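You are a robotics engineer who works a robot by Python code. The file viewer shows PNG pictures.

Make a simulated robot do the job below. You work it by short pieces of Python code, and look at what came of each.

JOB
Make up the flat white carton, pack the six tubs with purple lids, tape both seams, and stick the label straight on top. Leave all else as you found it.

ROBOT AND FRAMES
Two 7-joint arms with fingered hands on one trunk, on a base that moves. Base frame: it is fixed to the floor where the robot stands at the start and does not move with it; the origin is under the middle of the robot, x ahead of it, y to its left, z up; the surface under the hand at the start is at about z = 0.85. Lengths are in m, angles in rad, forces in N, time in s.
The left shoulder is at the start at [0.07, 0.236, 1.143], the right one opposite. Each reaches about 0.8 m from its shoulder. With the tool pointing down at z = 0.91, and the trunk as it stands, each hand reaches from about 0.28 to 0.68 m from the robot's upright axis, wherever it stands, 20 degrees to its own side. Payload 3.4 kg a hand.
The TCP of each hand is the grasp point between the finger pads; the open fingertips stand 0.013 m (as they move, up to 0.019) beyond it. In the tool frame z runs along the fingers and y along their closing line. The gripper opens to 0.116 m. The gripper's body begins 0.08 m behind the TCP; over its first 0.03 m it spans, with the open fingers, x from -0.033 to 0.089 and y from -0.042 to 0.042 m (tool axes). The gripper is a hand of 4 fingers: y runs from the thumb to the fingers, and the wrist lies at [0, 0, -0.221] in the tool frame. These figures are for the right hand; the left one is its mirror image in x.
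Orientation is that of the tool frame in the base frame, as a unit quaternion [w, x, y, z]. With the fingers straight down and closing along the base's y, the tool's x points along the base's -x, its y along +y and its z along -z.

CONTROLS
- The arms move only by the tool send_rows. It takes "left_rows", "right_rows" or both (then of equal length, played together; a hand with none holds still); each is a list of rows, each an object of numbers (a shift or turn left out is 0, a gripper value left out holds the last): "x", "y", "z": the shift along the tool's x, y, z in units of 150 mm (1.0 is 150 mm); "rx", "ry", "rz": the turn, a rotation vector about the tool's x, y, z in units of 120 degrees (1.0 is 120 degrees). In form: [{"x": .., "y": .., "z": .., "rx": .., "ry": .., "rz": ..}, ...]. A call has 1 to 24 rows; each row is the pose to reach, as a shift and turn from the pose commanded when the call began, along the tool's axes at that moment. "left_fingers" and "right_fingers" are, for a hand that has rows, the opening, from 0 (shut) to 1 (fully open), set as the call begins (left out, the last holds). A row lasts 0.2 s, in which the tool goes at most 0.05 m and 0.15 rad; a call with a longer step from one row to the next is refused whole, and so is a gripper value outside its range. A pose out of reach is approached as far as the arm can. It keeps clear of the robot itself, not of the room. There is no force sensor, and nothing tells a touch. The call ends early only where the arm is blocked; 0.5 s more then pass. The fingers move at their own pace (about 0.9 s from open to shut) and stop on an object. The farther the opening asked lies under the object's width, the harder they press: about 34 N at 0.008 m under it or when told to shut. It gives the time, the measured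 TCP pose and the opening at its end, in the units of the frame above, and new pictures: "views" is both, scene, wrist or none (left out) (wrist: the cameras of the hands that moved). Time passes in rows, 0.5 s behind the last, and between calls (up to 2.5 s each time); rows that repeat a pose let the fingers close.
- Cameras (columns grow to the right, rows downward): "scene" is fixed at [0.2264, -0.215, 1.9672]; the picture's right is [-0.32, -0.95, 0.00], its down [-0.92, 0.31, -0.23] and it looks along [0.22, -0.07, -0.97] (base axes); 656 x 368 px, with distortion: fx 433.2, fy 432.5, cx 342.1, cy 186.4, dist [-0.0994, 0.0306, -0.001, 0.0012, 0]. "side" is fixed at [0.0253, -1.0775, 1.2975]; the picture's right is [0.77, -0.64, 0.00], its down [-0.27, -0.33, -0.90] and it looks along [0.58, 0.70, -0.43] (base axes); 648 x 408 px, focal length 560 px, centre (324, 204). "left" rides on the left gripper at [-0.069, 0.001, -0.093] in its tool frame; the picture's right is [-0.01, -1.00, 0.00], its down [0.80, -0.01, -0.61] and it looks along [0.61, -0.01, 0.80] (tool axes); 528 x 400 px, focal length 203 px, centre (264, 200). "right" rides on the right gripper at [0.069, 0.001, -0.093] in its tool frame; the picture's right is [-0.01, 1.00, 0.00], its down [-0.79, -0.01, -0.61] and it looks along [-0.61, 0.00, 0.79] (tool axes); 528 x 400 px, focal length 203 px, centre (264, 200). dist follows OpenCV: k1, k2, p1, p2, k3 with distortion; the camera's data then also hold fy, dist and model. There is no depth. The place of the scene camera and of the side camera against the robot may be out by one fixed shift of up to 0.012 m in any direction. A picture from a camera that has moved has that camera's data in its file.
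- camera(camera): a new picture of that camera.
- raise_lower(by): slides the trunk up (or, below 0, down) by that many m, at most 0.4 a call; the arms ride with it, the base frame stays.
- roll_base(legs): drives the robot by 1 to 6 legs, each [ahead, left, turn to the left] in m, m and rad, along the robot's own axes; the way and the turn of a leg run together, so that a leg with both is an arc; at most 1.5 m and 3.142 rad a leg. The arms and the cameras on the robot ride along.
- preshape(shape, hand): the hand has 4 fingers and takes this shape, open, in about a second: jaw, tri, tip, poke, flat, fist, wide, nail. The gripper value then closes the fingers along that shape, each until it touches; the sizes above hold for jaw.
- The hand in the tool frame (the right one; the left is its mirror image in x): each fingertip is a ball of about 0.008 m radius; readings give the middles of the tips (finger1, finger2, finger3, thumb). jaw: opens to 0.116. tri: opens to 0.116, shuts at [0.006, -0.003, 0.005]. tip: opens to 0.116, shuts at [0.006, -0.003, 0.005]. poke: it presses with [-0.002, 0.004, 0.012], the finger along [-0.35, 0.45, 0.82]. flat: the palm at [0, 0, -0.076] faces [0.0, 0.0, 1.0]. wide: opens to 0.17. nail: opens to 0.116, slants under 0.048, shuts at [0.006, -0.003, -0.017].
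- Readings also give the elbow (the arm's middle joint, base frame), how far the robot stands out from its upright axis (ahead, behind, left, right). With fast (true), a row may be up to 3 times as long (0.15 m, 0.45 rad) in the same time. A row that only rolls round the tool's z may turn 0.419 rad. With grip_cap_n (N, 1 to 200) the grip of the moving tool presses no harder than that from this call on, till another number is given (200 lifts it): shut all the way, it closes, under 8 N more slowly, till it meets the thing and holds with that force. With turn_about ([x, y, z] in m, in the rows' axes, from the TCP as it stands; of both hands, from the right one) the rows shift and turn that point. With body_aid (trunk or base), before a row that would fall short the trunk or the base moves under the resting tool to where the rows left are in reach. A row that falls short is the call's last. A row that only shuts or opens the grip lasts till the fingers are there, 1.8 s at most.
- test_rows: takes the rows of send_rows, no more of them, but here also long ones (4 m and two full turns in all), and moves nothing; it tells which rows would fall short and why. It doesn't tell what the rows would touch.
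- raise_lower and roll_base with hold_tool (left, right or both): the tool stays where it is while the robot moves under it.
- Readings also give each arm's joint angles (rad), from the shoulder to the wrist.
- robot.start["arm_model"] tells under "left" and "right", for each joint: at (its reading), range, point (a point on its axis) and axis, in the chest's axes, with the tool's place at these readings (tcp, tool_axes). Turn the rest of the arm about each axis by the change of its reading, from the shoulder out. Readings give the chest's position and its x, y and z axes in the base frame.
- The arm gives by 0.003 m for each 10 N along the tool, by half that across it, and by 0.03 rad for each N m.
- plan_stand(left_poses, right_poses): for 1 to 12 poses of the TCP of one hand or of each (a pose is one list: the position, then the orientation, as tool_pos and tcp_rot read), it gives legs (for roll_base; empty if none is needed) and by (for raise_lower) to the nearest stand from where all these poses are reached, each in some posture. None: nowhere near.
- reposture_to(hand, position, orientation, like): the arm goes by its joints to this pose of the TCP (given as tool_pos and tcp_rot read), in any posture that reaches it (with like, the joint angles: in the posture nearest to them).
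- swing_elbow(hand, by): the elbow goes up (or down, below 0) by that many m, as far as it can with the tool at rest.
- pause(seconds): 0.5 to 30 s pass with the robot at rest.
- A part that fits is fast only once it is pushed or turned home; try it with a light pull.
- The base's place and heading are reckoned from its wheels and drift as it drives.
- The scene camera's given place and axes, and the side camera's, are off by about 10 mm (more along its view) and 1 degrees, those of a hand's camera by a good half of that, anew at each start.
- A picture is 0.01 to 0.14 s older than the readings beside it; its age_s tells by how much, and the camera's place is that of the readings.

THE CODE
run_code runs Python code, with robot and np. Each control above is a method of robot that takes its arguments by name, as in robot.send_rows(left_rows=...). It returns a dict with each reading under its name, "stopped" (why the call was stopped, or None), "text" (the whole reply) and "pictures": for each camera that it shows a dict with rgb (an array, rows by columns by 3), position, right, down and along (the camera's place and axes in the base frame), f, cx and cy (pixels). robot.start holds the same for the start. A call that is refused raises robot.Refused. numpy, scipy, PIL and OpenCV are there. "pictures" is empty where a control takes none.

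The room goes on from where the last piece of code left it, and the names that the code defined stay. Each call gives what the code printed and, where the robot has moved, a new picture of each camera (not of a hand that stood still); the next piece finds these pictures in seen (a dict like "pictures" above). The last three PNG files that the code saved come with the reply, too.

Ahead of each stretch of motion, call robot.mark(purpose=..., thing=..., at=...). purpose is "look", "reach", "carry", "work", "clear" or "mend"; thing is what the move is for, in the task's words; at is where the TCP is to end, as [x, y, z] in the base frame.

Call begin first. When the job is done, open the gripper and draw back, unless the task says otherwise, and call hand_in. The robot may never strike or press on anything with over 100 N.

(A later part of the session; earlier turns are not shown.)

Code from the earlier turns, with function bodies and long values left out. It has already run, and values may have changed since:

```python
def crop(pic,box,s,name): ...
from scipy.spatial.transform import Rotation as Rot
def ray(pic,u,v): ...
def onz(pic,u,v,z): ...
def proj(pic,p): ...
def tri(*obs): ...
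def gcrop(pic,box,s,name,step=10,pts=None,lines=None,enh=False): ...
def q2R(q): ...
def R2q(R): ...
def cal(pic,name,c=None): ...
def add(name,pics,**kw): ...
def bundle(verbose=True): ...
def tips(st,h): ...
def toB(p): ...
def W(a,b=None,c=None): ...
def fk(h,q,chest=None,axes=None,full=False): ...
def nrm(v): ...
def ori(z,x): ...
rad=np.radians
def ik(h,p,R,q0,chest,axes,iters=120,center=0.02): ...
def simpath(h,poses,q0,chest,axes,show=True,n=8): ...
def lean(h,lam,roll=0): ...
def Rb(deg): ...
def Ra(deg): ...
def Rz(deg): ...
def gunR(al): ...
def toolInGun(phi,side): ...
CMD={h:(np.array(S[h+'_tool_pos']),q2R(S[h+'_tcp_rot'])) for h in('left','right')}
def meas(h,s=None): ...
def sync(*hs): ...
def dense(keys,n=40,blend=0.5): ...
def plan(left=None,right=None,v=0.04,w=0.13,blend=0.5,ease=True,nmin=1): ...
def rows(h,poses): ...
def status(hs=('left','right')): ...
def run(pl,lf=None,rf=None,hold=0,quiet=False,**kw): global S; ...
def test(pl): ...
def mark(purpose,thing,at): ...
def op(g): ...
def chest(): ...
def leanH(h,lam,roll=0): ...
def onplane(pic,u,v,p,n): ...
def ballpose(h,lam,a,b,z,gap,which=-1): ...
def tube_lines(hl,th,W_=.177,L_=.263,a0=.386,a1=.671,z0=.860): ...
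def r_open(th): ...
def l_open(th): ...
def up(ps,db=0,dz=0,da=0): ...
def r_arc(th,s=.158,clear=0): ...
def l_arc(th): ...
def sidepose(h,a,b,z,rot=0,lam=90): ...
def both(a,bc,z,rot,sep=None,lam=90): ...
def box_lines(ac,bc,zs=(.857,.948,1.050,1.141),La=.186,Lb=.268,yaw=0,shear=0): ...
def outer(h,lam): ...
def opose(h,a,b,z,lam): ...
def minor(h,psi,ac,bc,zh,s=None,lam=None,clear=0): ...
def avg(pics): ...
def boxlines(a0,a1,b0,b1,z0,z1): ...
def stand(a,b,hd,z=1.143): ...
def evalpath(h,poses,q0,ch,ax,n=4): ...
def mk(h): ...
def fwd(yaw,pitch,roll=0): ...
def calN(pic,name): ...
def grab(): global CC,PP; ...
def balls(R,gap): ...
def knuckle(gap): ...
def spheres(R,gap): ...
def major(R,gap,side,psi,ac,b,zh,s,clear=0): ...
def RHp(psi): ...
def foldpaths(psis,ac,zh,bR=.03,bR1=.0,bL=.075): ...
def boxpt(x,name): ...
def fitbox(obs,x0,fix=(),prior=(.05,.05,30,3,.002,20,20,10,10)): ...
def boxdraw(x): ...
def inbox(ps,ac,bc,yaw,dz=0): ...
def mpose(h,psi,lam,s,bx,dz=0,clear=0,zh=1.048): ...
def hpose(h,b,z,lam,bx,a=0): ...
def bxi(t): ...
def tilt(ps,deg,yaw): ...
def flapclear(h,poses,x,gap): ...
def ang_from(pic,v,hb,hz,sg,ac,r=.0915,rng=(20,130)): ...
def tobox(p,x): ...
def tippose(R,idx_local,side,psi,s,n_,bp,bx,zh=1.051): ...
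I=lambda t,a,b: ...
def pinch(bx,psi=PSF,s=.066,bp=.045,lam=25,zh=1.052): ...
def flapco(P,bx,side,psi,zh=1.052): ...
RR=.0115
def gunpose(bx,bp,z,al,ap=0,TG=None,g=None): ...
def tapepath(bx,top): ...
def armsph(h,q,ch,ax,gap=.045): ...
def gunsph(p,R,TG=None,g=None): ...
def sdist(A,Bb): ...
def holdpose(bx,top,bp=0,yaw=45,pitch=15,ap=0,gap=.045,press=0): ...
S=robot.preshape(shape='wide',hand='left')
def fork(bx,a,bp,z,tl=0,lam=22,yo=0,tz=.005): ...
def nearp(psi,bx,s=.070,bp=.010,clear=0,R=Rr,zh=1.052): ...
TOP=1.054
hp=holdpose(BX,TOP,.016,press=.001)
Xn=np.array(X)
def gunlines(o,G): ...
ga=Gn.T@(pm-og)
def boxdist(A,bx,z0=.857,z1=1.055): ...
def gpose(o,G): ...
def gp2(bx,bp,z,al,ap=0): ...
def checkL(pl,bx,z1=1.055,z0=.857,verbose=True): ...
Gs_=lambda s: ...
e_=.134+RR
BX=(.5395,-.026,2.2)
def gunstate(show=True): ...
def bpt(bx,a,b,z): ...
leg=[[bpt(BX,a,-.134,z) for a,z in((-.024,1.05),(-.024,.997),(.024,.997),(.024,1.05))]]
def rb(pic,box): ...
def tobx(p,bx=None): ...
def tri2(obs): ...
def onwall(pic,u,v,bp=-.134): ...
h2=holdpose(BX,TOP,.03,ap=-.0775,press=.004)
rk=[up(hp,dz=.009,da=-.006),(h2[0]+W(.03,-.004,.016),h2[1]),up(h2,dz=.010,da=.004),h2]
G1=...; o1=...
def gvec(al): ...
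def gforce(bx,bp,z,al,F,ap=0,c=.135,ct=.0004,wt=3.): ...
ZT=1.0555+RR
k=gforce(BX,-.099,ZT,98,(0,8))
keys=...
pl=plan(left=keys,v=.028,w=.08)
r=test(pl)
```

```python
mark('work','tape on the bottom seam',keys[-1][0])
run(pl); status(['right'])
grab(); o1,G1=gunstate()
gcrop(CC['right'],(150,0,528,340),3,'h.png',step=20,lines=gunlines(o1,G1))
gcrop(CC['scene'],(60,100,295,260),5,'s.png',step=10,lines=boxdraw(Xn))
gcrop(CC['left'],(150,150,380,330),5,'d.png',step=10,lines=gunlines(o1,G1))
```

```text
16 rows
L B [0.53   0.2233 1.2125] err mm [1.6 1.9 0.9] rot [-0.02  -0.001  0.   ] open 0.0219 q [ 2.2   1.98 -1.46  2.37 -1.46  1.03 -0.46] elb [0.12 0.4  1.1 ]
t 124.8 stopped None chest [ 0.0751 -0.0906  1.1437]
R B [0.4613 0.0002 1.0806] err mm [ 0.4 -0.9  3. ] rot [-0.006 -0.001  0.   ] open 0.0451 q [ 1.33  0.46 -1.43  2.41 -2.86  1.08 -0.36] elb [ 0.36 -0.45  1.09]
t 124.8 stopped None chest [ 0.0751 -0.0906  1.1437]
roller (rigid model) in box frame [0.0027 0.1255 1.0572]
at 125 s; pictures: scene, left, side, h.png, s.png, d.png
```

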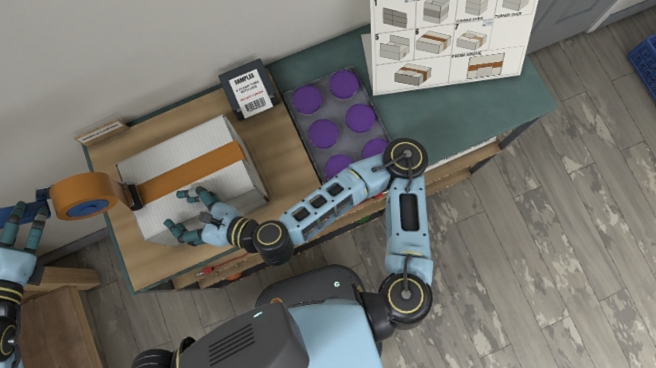

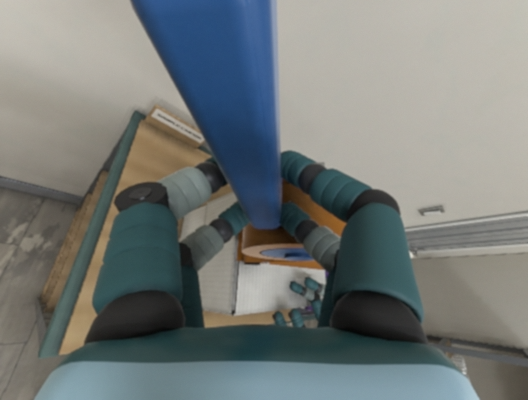

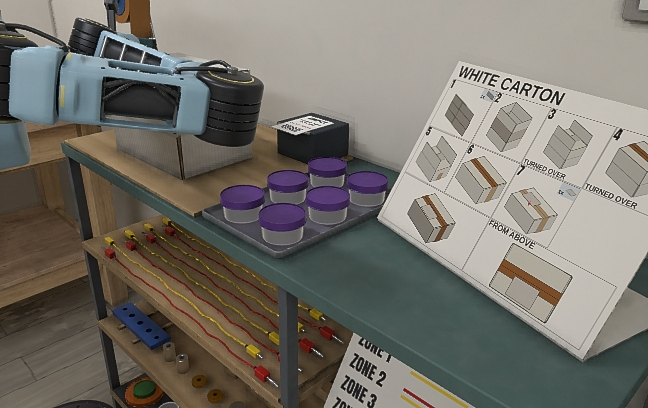

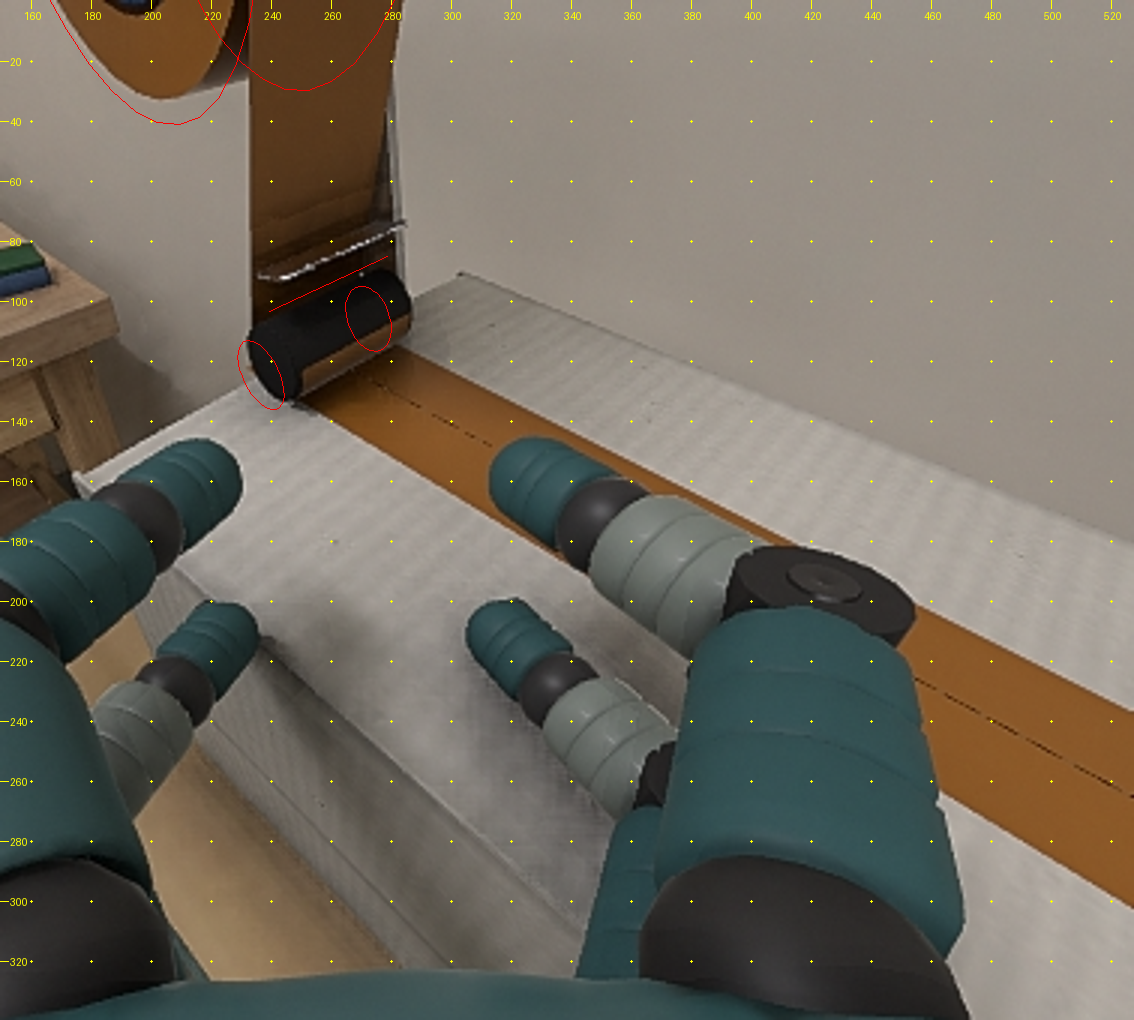

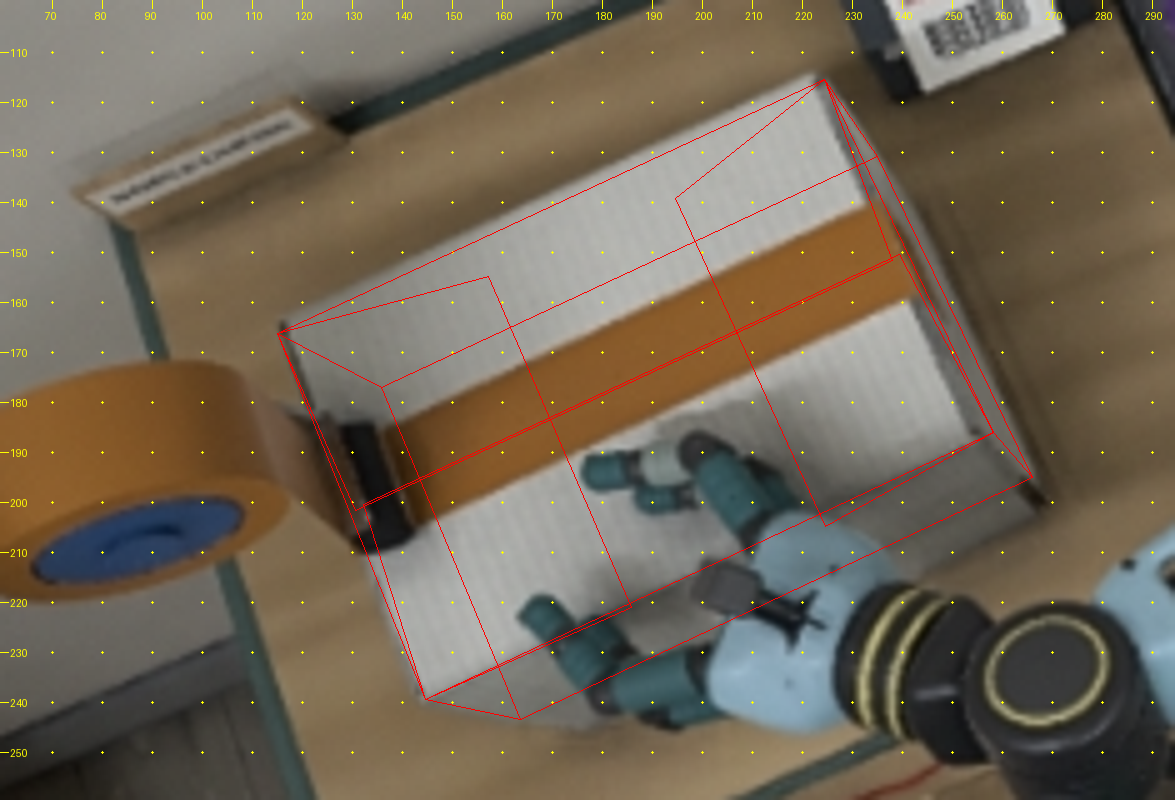

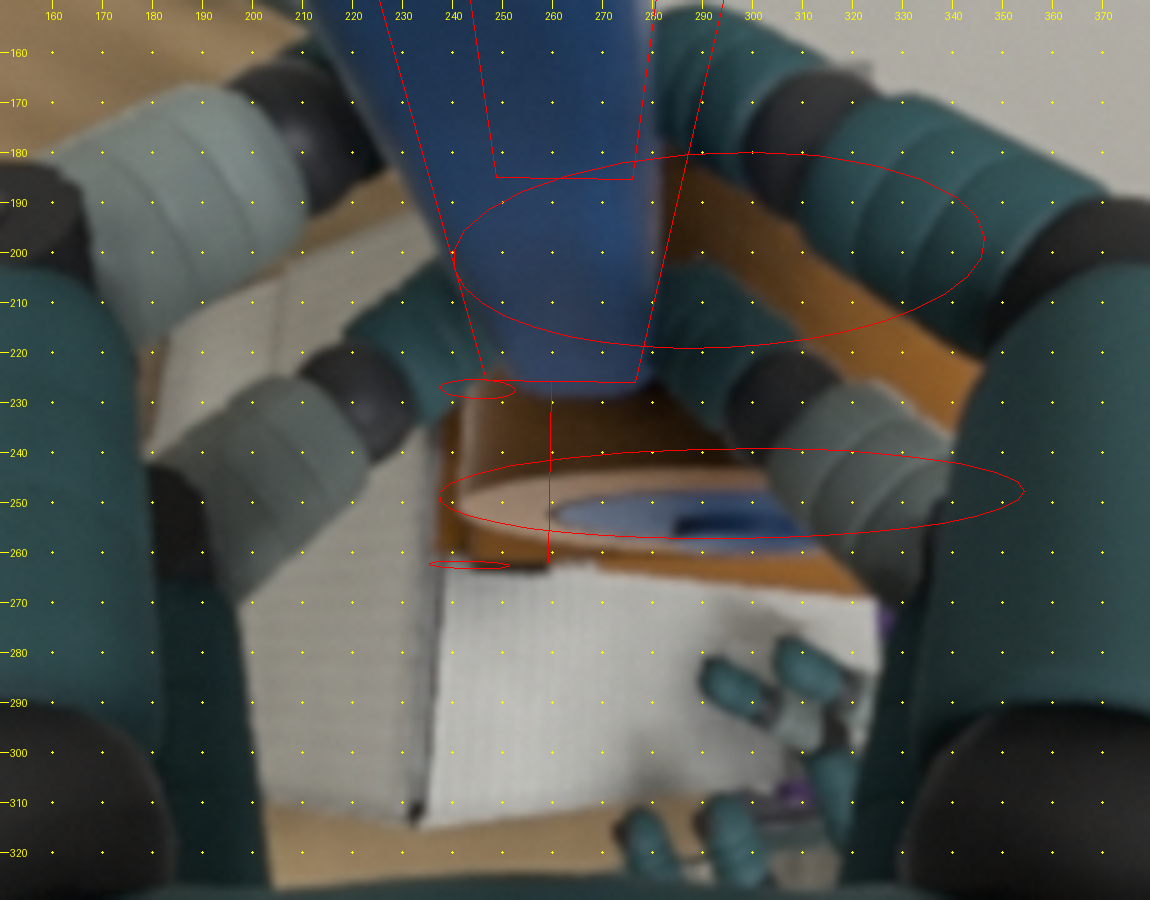

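```python
for u,v in[(237.3,262),(235,312)]: print(np.round(tobx(onz(CC['left'],u,v,1.0555)),4))
spec=[(.128,ZT,37,(-.3,5.)),(.137,1.0625,35,(3,4)),(.1435,1.055,33,(4.7,2)),(.1455,1.046,31,(5.2,.5)),(.1455,1.02,29,(5.2,.5)),(.1455,.990,28,(5.2,.5))]
keys=[gforce(BX,b,z,al,F,ap=0) for b,z,al,F in spec]
pl=plan(left=keys,right=[up(h2,dz=-.002)]*6,v=.011,w=.05,blend=.3)
r=test(pl)
if 'every row' in r['text']:
    run(pl)
    grab(); o1,G1=gunstate()
    legL=[[bpt(BX,a,.134,z) for a,z in((-.024,1.05),(-.024,.99),(.024,.99),(.024,1.05))]]
    gcrop(CC['right'],(100,0,400,240),3.5,'h.png',step=20,lines=gunlines(o1,G1))
    gcrop(CC['scene'],(40,100,295,260),4.5,'s.png',step=10,lines=boxdraw(Xn))
    gcrop(CC['left'],(150,150,380,330),5,'d.png',step=10,lines=gunlines(o1,G1)+legL)
```

```text
[-0.0233  0.1354  1.0555]
[-0.0859  0.1342  1.0555]
15 rows: every row is in reach
left fingertips at the last pose, as now bent (base frame): [[0.506, 0.348, 1.097], [0.492, 0.314, 1.087], [0.493, 0.303, 1.116], [0.508, 0.336, 1.125]]
right fingertips at the last pose, as now bent (base frame): [[0.49, 0.033, 1.094], [0.484, 0.026, 1.057], [0.436, 0.063, 1.057], [0.442, 0.071, 1.094]]
15 rows
L B [0.5242 0.2802 1.1085] err mm [-1.2  2.8  2.7] rot [-0.06   0.    -0.003] open 0.0209 q [ 2.28  2.4  -1.9   2.3  -1.17  0.76 -0.88] elb [0.05 0.35 1.02]
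R B [0.461  0.0001 1.0804] err mm [ 0.1 -1.   4.8] rot [-0.006 -0.004  0.002] open 0.0446 q [ 1.33  0.47 -1.44  2.41 -2.86  1.08 -0.36] elb [ 0.36 -0.46  1.09]
t 128.5 stopped None chest [ 0.0741 -0.0909  1.1456]
roller (rigid model) in box frame [-0.0018  0.1288  1.0197]
at 128 s; pictures: scene, left, side, h.png, s.png, d.png
```

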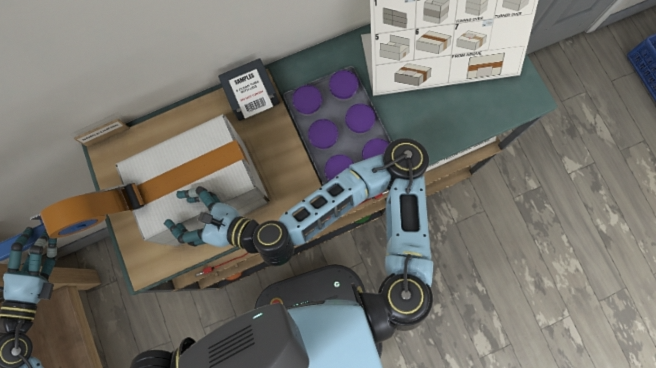

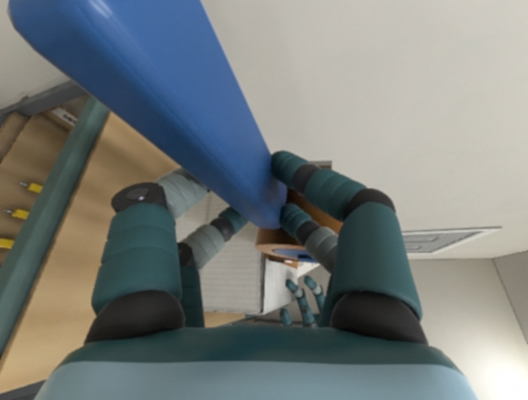

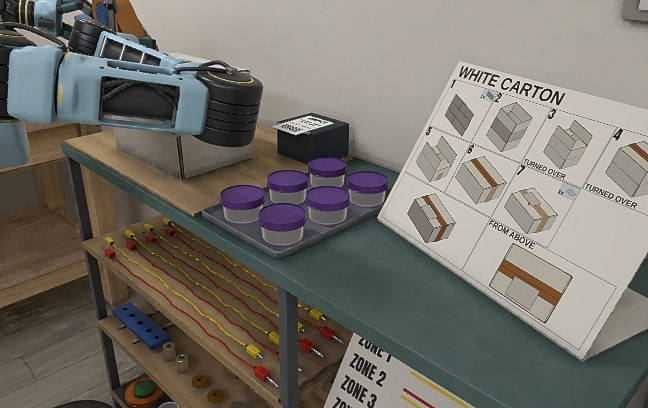

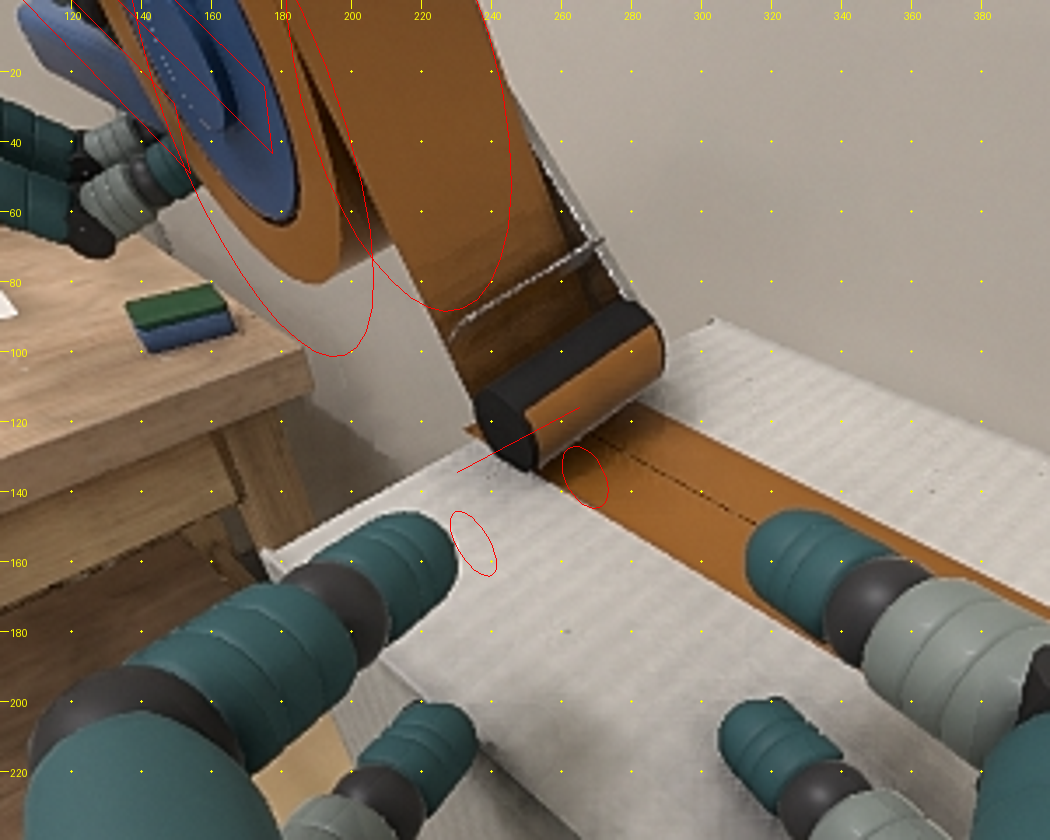

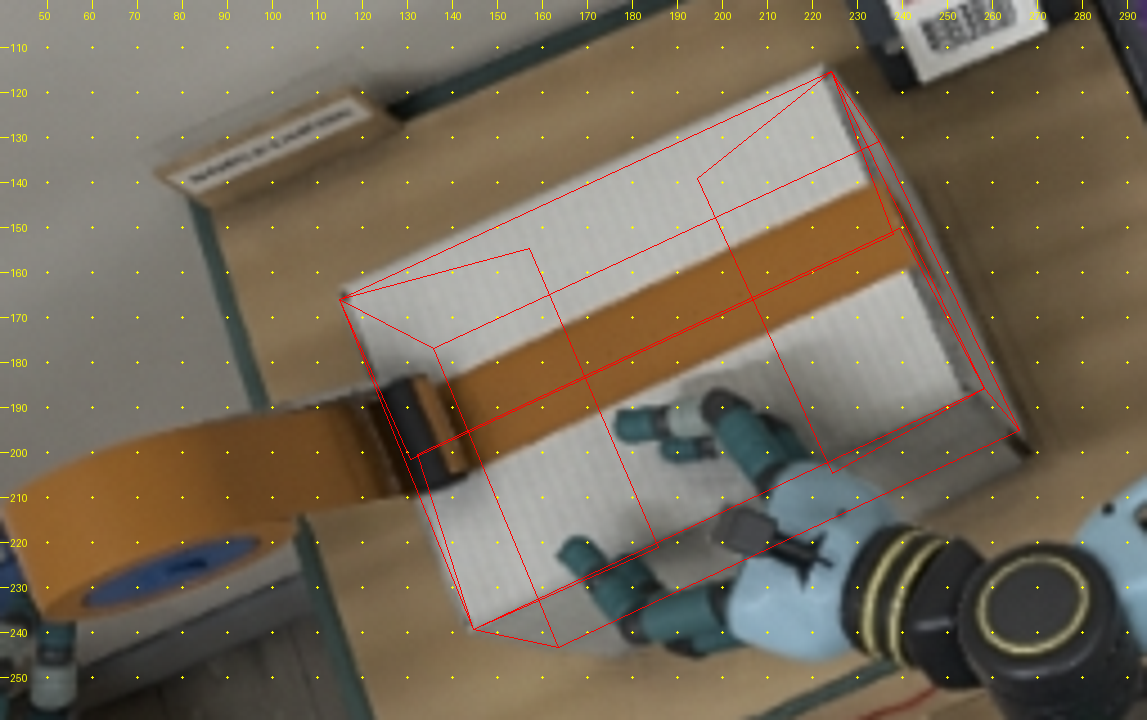

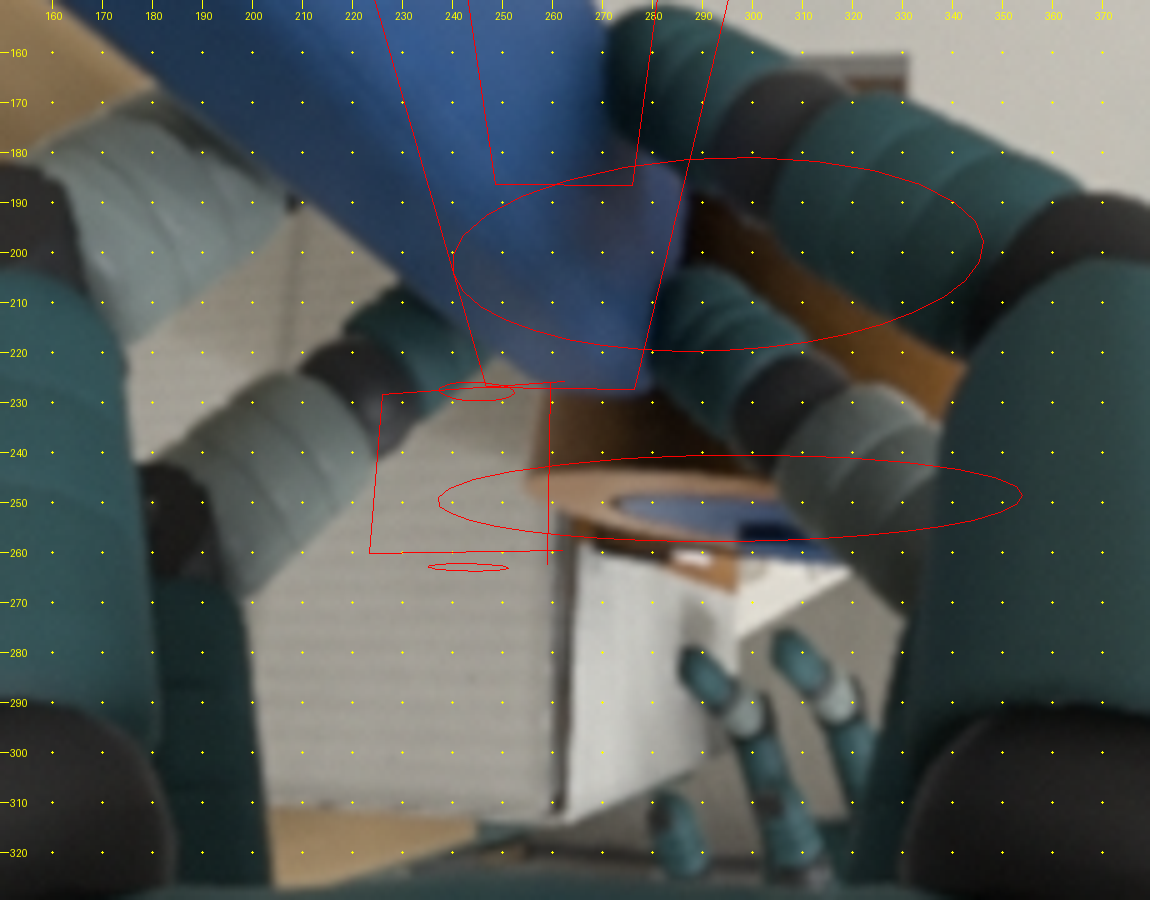

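```python
k=gforce(BX,.126,ZT,33,(0,4.5))
mark('mend','tape on the bottom seam (roller short of the edge)',k[0])
run(plan(left=[k],v=.016,w=.05))
grab(); o1,G1=gunstate()
print(np.round(S['left_fingertips'],4))
gcrop(CC['right'],(130,0,360,180),5,'h.png',step=10,lines=gunlines(o1,G1))
gcrop(CC['scene'],(40,130,200,260),7,'s.png',step=10,lines=boxdraw(Xn)+gunlines(o1,G1))
gcrop(CC['left'],(150,150,380,330),5,'d.png',step=10,lines=gunlines(o1,G1)+legL)
```

```text
7 rows
L B [0.5266 0.2526 1.1953] err mm [0.2 3.4 0.5] rot [-0.008  0.001 -0.   ] open 0.0212 q [ 2.23  2.11 -1.55  2.33 -1.36  0.95 -0.58] elb [0.1  0.39 1.07]
t 130.5 stopped None chest [ 0.0764 -0.0904  1.1458]
roller (rigid model) in box frame [0.0001 0.1357 1.0574]
[[-0.0198  0.0159  0.0034]
 [ 0.0189  0.0136  0.0023]
 [ 0.0185 -0.0185  0.0031]
 [-0.0174 -0.0148  0.0038]]
at 131 s; pictures: scene, left, side, h.png, s.png, d.png
```

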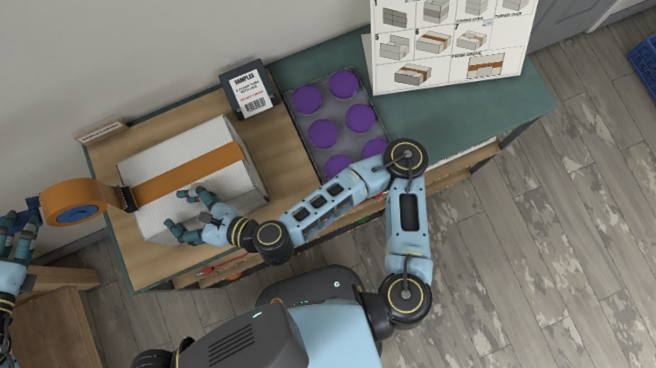

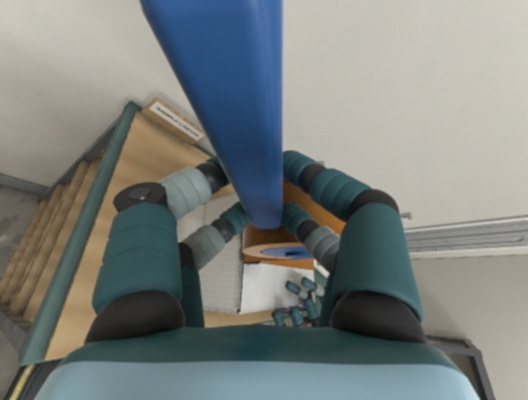

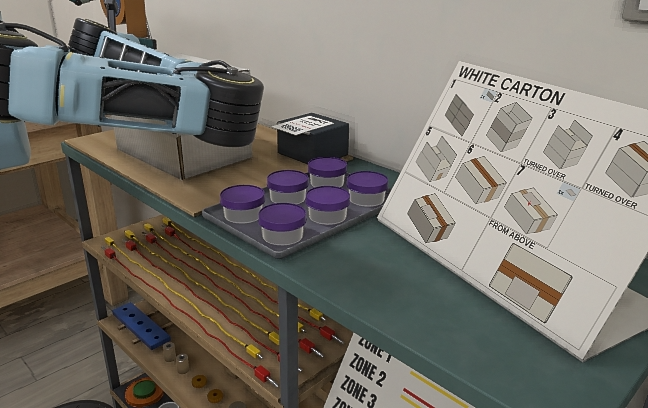

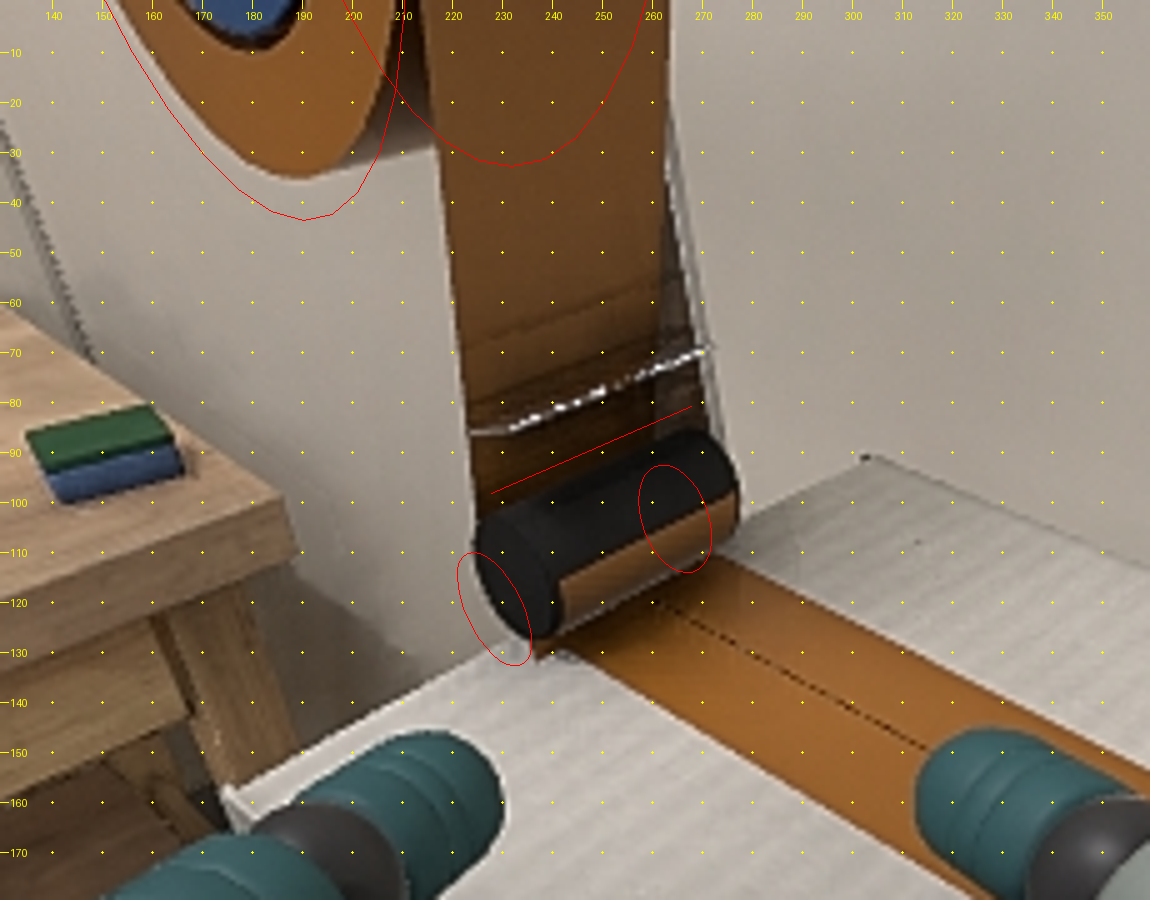

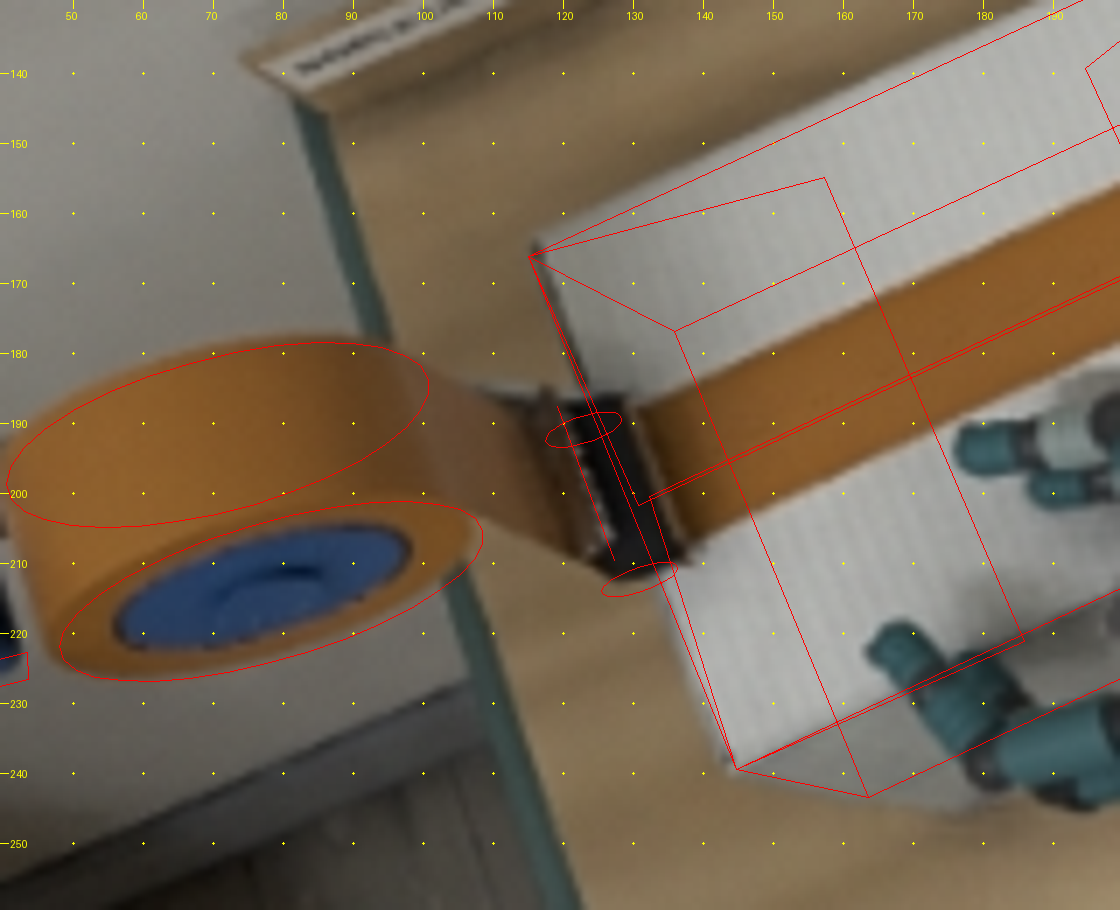

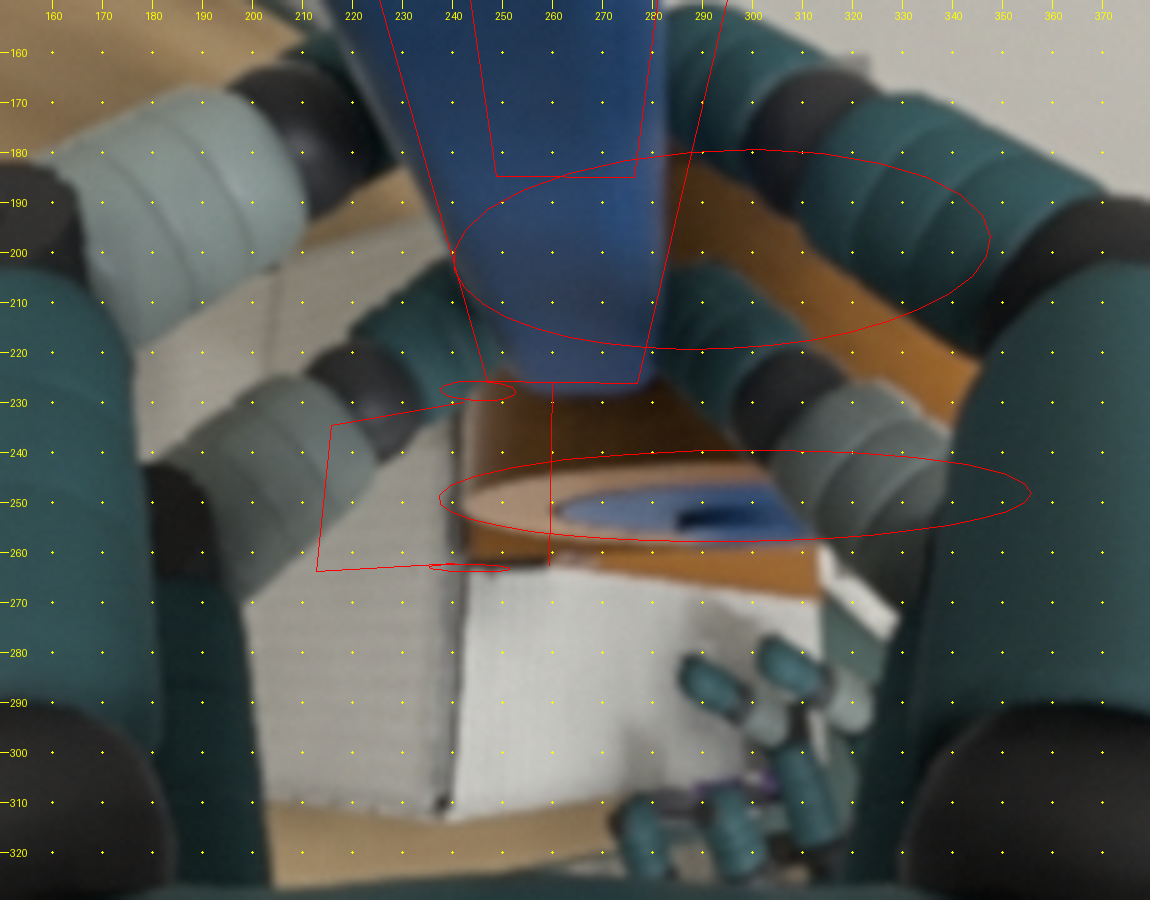

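```python
GOFF=.03
def gforce(bx,bp,z,al,F,ap=0,c=.135,ct=.0004,wt=3.):
    g=gvec(al); F=np.array(F,float); M=-(g[0]*F[1]-g[1]*F[0])+wt*(.097*np.cos(rad(al))+.012*np.sin(rad(al)))
    ac=al-np.degrees(c*M-GOFF); gc=np.array([bp,z])+g-ct*F-[0,.0014]; r=gc-gvec(ac)
    return gp2(bx,r[0],r[1],ac,ap)
spec=[(.140,1.064,32,(0,3.)),(.150,1.056,31,(0,1.5)),(.151,1.044,30,(0,.5)),(.146,1.038,30,(4.5,.5)),(.146,1.015,29,(5,.5)),(.146,.990,28,(5,.5))]
keys=[gforce(BX,b,z,al,F,ap=-.002) for b,z,al,F in spec]
pl=plan(left=keys,v=.011,w=.05,blend=.3)
r=test(pl)
mark('work','tape on the bottom seam',keys[-1][0])
if 'every row' in r['text']:
    run(pl)
    grab(); o1,G1=gunstate()
    gcrop(CC['right'],(100,0,400,240),3.5,'h.png',step=20,lines=gunlines(o1,G1))
    gcrop(CC['scene'],(40,130,200,260),7,'s.png',step=10,lines=boxdraw(Xn)+gunlines(o1,G1))
    gcrop(CC['left'],(150,150,380,330),5,'d.png',step=10,lines=gunlines(o1,G1)+legL)
```

```text
12 rows: every row is in reach
left fingertips at the last pose, as now bent (base frame): [[0.504, 0.348, 1.098], [0.489, 0.315, 1.087], [0.491, 0.302, 1.116], [0.506, 0.335, 1.126]]
12 rows
L B [0.5241 0.279  1.1058] err mm [ 0.7  1.  -0. ] rot [ 0.009  0.006 -0.003] open 0.0219 q [ 2.26  2.39 -1.88  2.32 -1.23  0.78 -0.9 ] elb [0.05 0.35 1.03]
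t 134.2 stopped None chest [ 0.0762 -0.0896  1.147 ]
roller (rigid model) in box frame [-0.0023  0.1376  0.9991]
at 134 s; pictures: scene, left, side, h.png, s.png, d.png
```

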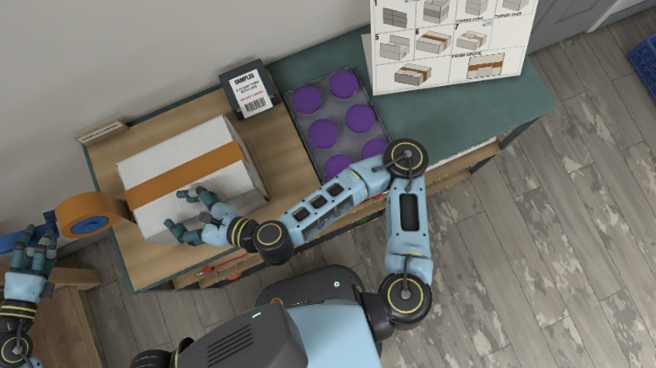

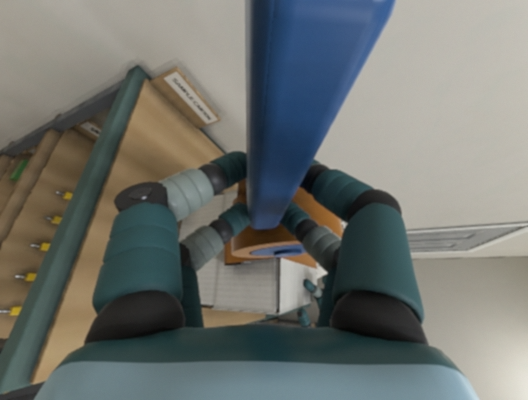

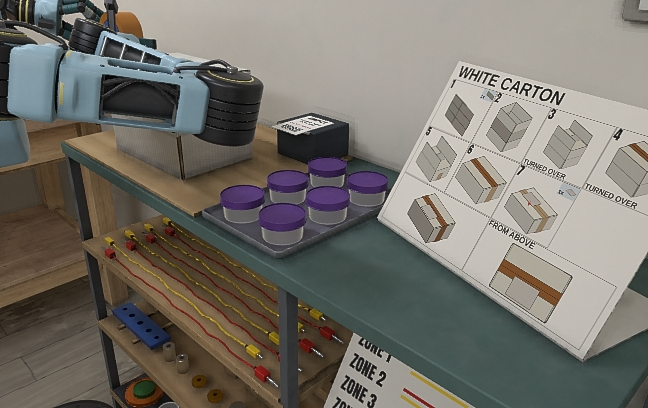

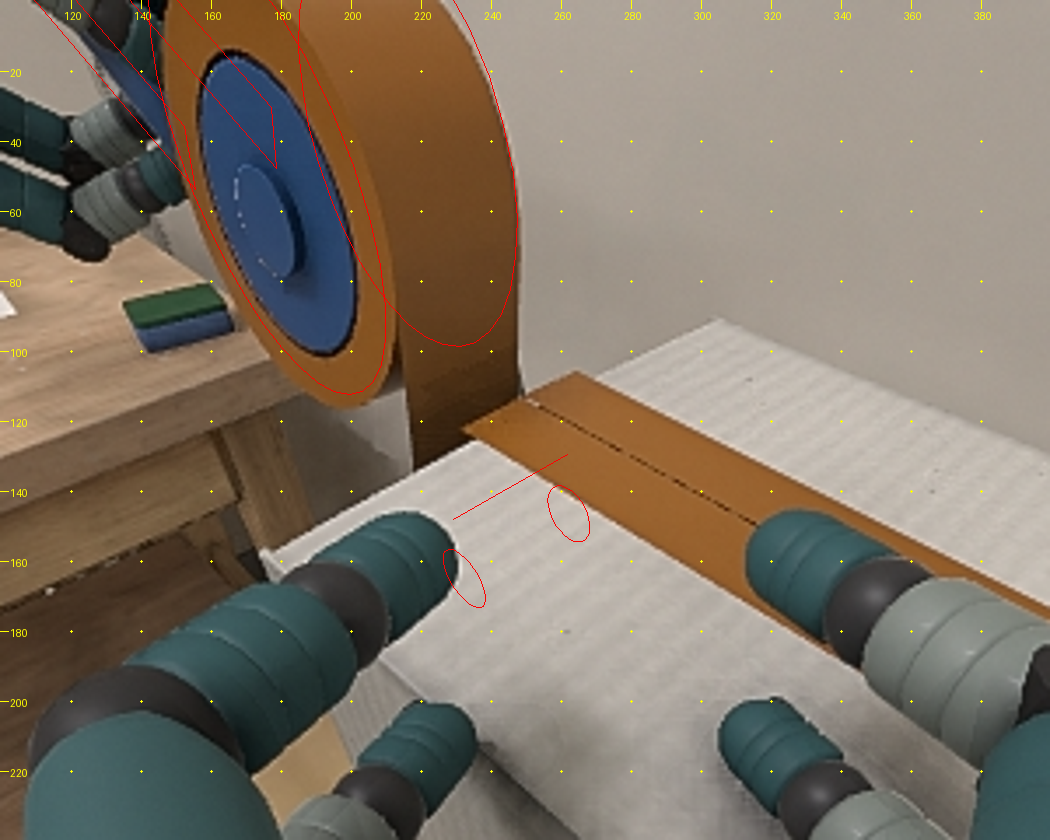

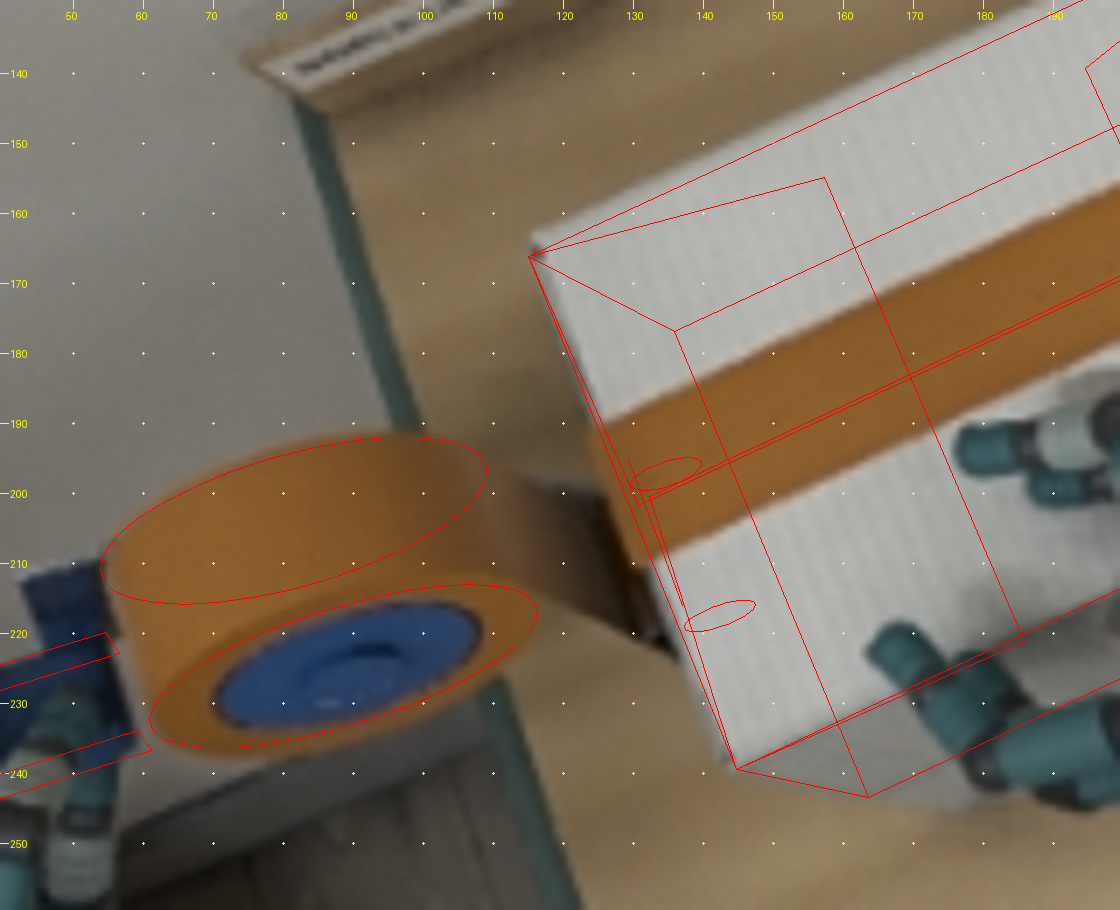

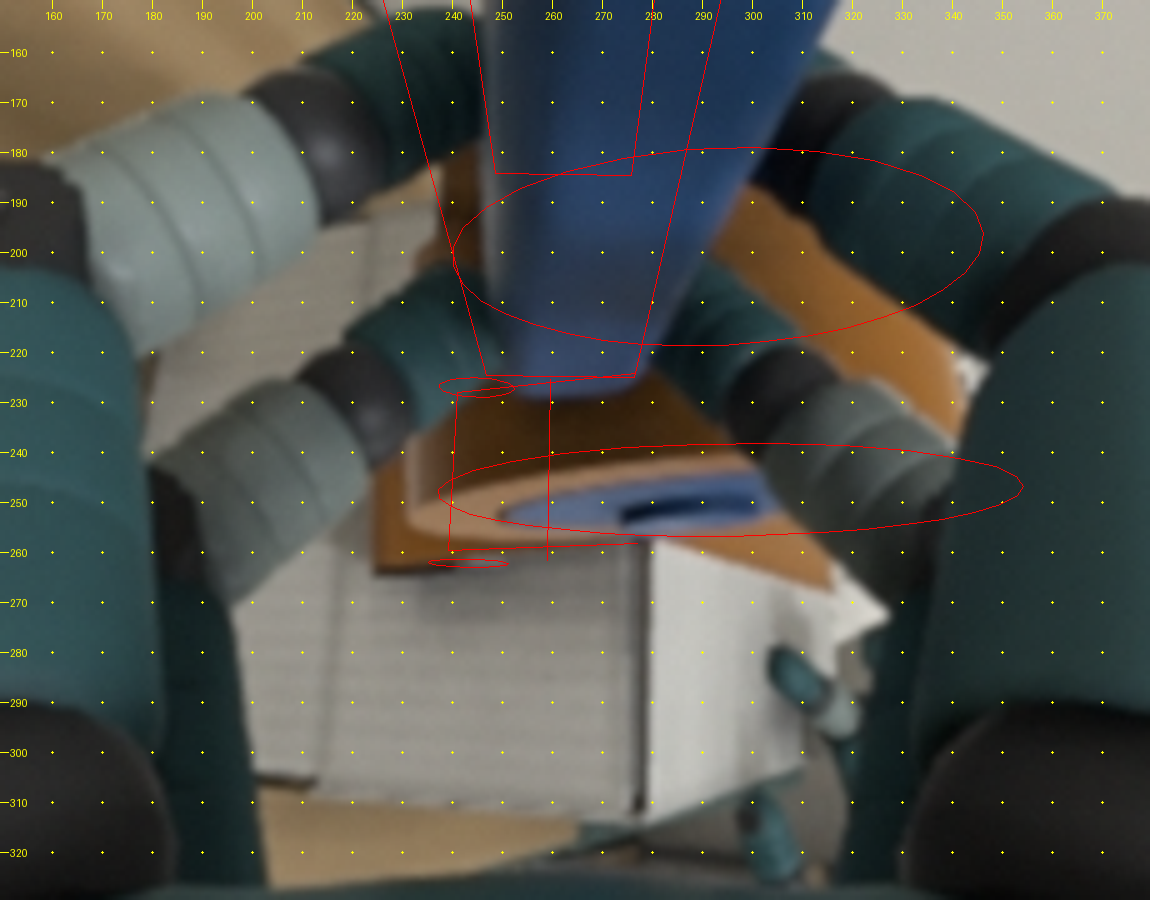

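```python
def ona(pic,u,v,ap):
    o=tobx(pic['position']); d=tobx(onz(pic,u,v,0.5))-o; return o+d*(ap-o[0])/d[0]
R_=CC['right']
for al,(rn,rf,bn,bf) in((40,((241,121),(278,99),(236,91),(284,74))),(33,((233.5,114.5),(269.5,96),(223.5,86),(271.5,69)))):
    for ap0 in(0.002,):
        A=[ona(R_,*rn,ap0-.026),ona(R_,*rf,ap0+.026),ona(R_,*bn,ap0-.026),ona(R_,*bf,ap0+.028)]
        print(np.round(A,4))
        for i in(0,1):
            d=(A[2+i]-A[i])[1:]; print(' r',np.linalg.norm(d).round(4),'ang from handle',(np.degrees(np.arctan2(d[1],d[0]))-al).round(1))
status(['right'])
```

```text
[[-0.024   0.1178  1.0649]
 [ 0.028   0.1179  1.0679]
 [-0.024   0.1208  1.0913]
 [ 0.03    0.114   1.0921]]
 r 0.0266 ang from handle 43.4
 r 0.0246 ang from handle 59.1
[[-0.024   0.1283  1.0672]
 [ 0.028   0.1301  1.0669]
 [-0.024   0.138   1.0902]
 [ 0.03    0.1303  1.0923]]
 r 0.0249 ang from handle 34.0
 r 0.0254 ang from handle 56.7
R B [0.4622 0.0004 1.0793] err mm [ 1.2 -0.7  3.7] rot [-0.007 -0.005  0.003] open 0.0446 q [ 1.32  0.47 -1.44  2.41 -2.87  1.08 -0.36] elb [ 0.36 -0.45  1.09]
t 134.2 stopped None chest [ 0.0762 -0.0896  1.147 ]
at 134 s; pictures: none, as the robot has not moved
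```

```python
GOFF=.015
spec=[(.146,.994,40,(4.5,0)),(.146,1.001,54,(4,0)),(.148,1.002,64,(4,0)),(.151,1.002,72,(4,0))]
keys=[gforce(BX,b,z,al,F,ap=-.002) for b,z,al,F in spec]
pl=plan(left=keys,v=.022,w=.08,blend=.5)
r=test(pl)
mark('work','tape on the bottom seam (cut it)',keys[-1][0])
if 'every row' in r['text']:
    run(pl); status(['right'])
    grab(); o1,G1=gunstate()
    gcrop(CC['right'],(100,0,400,240),3.5,'h.png',step=20,lines=gunlines(o1,G1))
    gcrop(CC['scene'],(40,130,200,260),7,'s.png',step=10,lines=boxdraw(Xn)+gunlines(o1,G1))
    gcrop(CC['left'],(180,190,330,320),7,'d.png',step=10,lines=legL)
```

```text
11 rows: every row is in reach
left fingertips at the last pose, as now bent (base frame): [[0.519, 0.227, 1.206], [0.502, 0.211, 1.176], [0.508, 0.183, 1.187], [0.524, 0.198, 1.216]]
11 rows
L B [0.5278 0.1589 1.2022] err mm [-0.2  2.1  5.7] rot [ 0.016 -0.    -0.002] open 0.0218 q [ 2.12  1.68 -1.35  2.5  -1.74  1.28 -0.32] elb [0.19 0.41 1.15]
t 137.0 stopped None chest [ 0.0762 -0.09    1.1454]
R B [0.4615 0.0003 1.0791] err mm [ 0.5 -0.8  3.5] rot [-0.007 -0.005  0.001] open 0.0451 q [ 1.33  0.47 -1.44  2.41 -2.87  1.08 -0.36] elb [ 0.36 -0.46  1.09]
t 137.0 stopped None chest [ 0.0762 -0.09    1.1454]
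roller (rigid model) in box frame [-0.002   0.1338  1.0102]
at 137 s; pictures: scene, left, side, h.png, s.png, d.png
```

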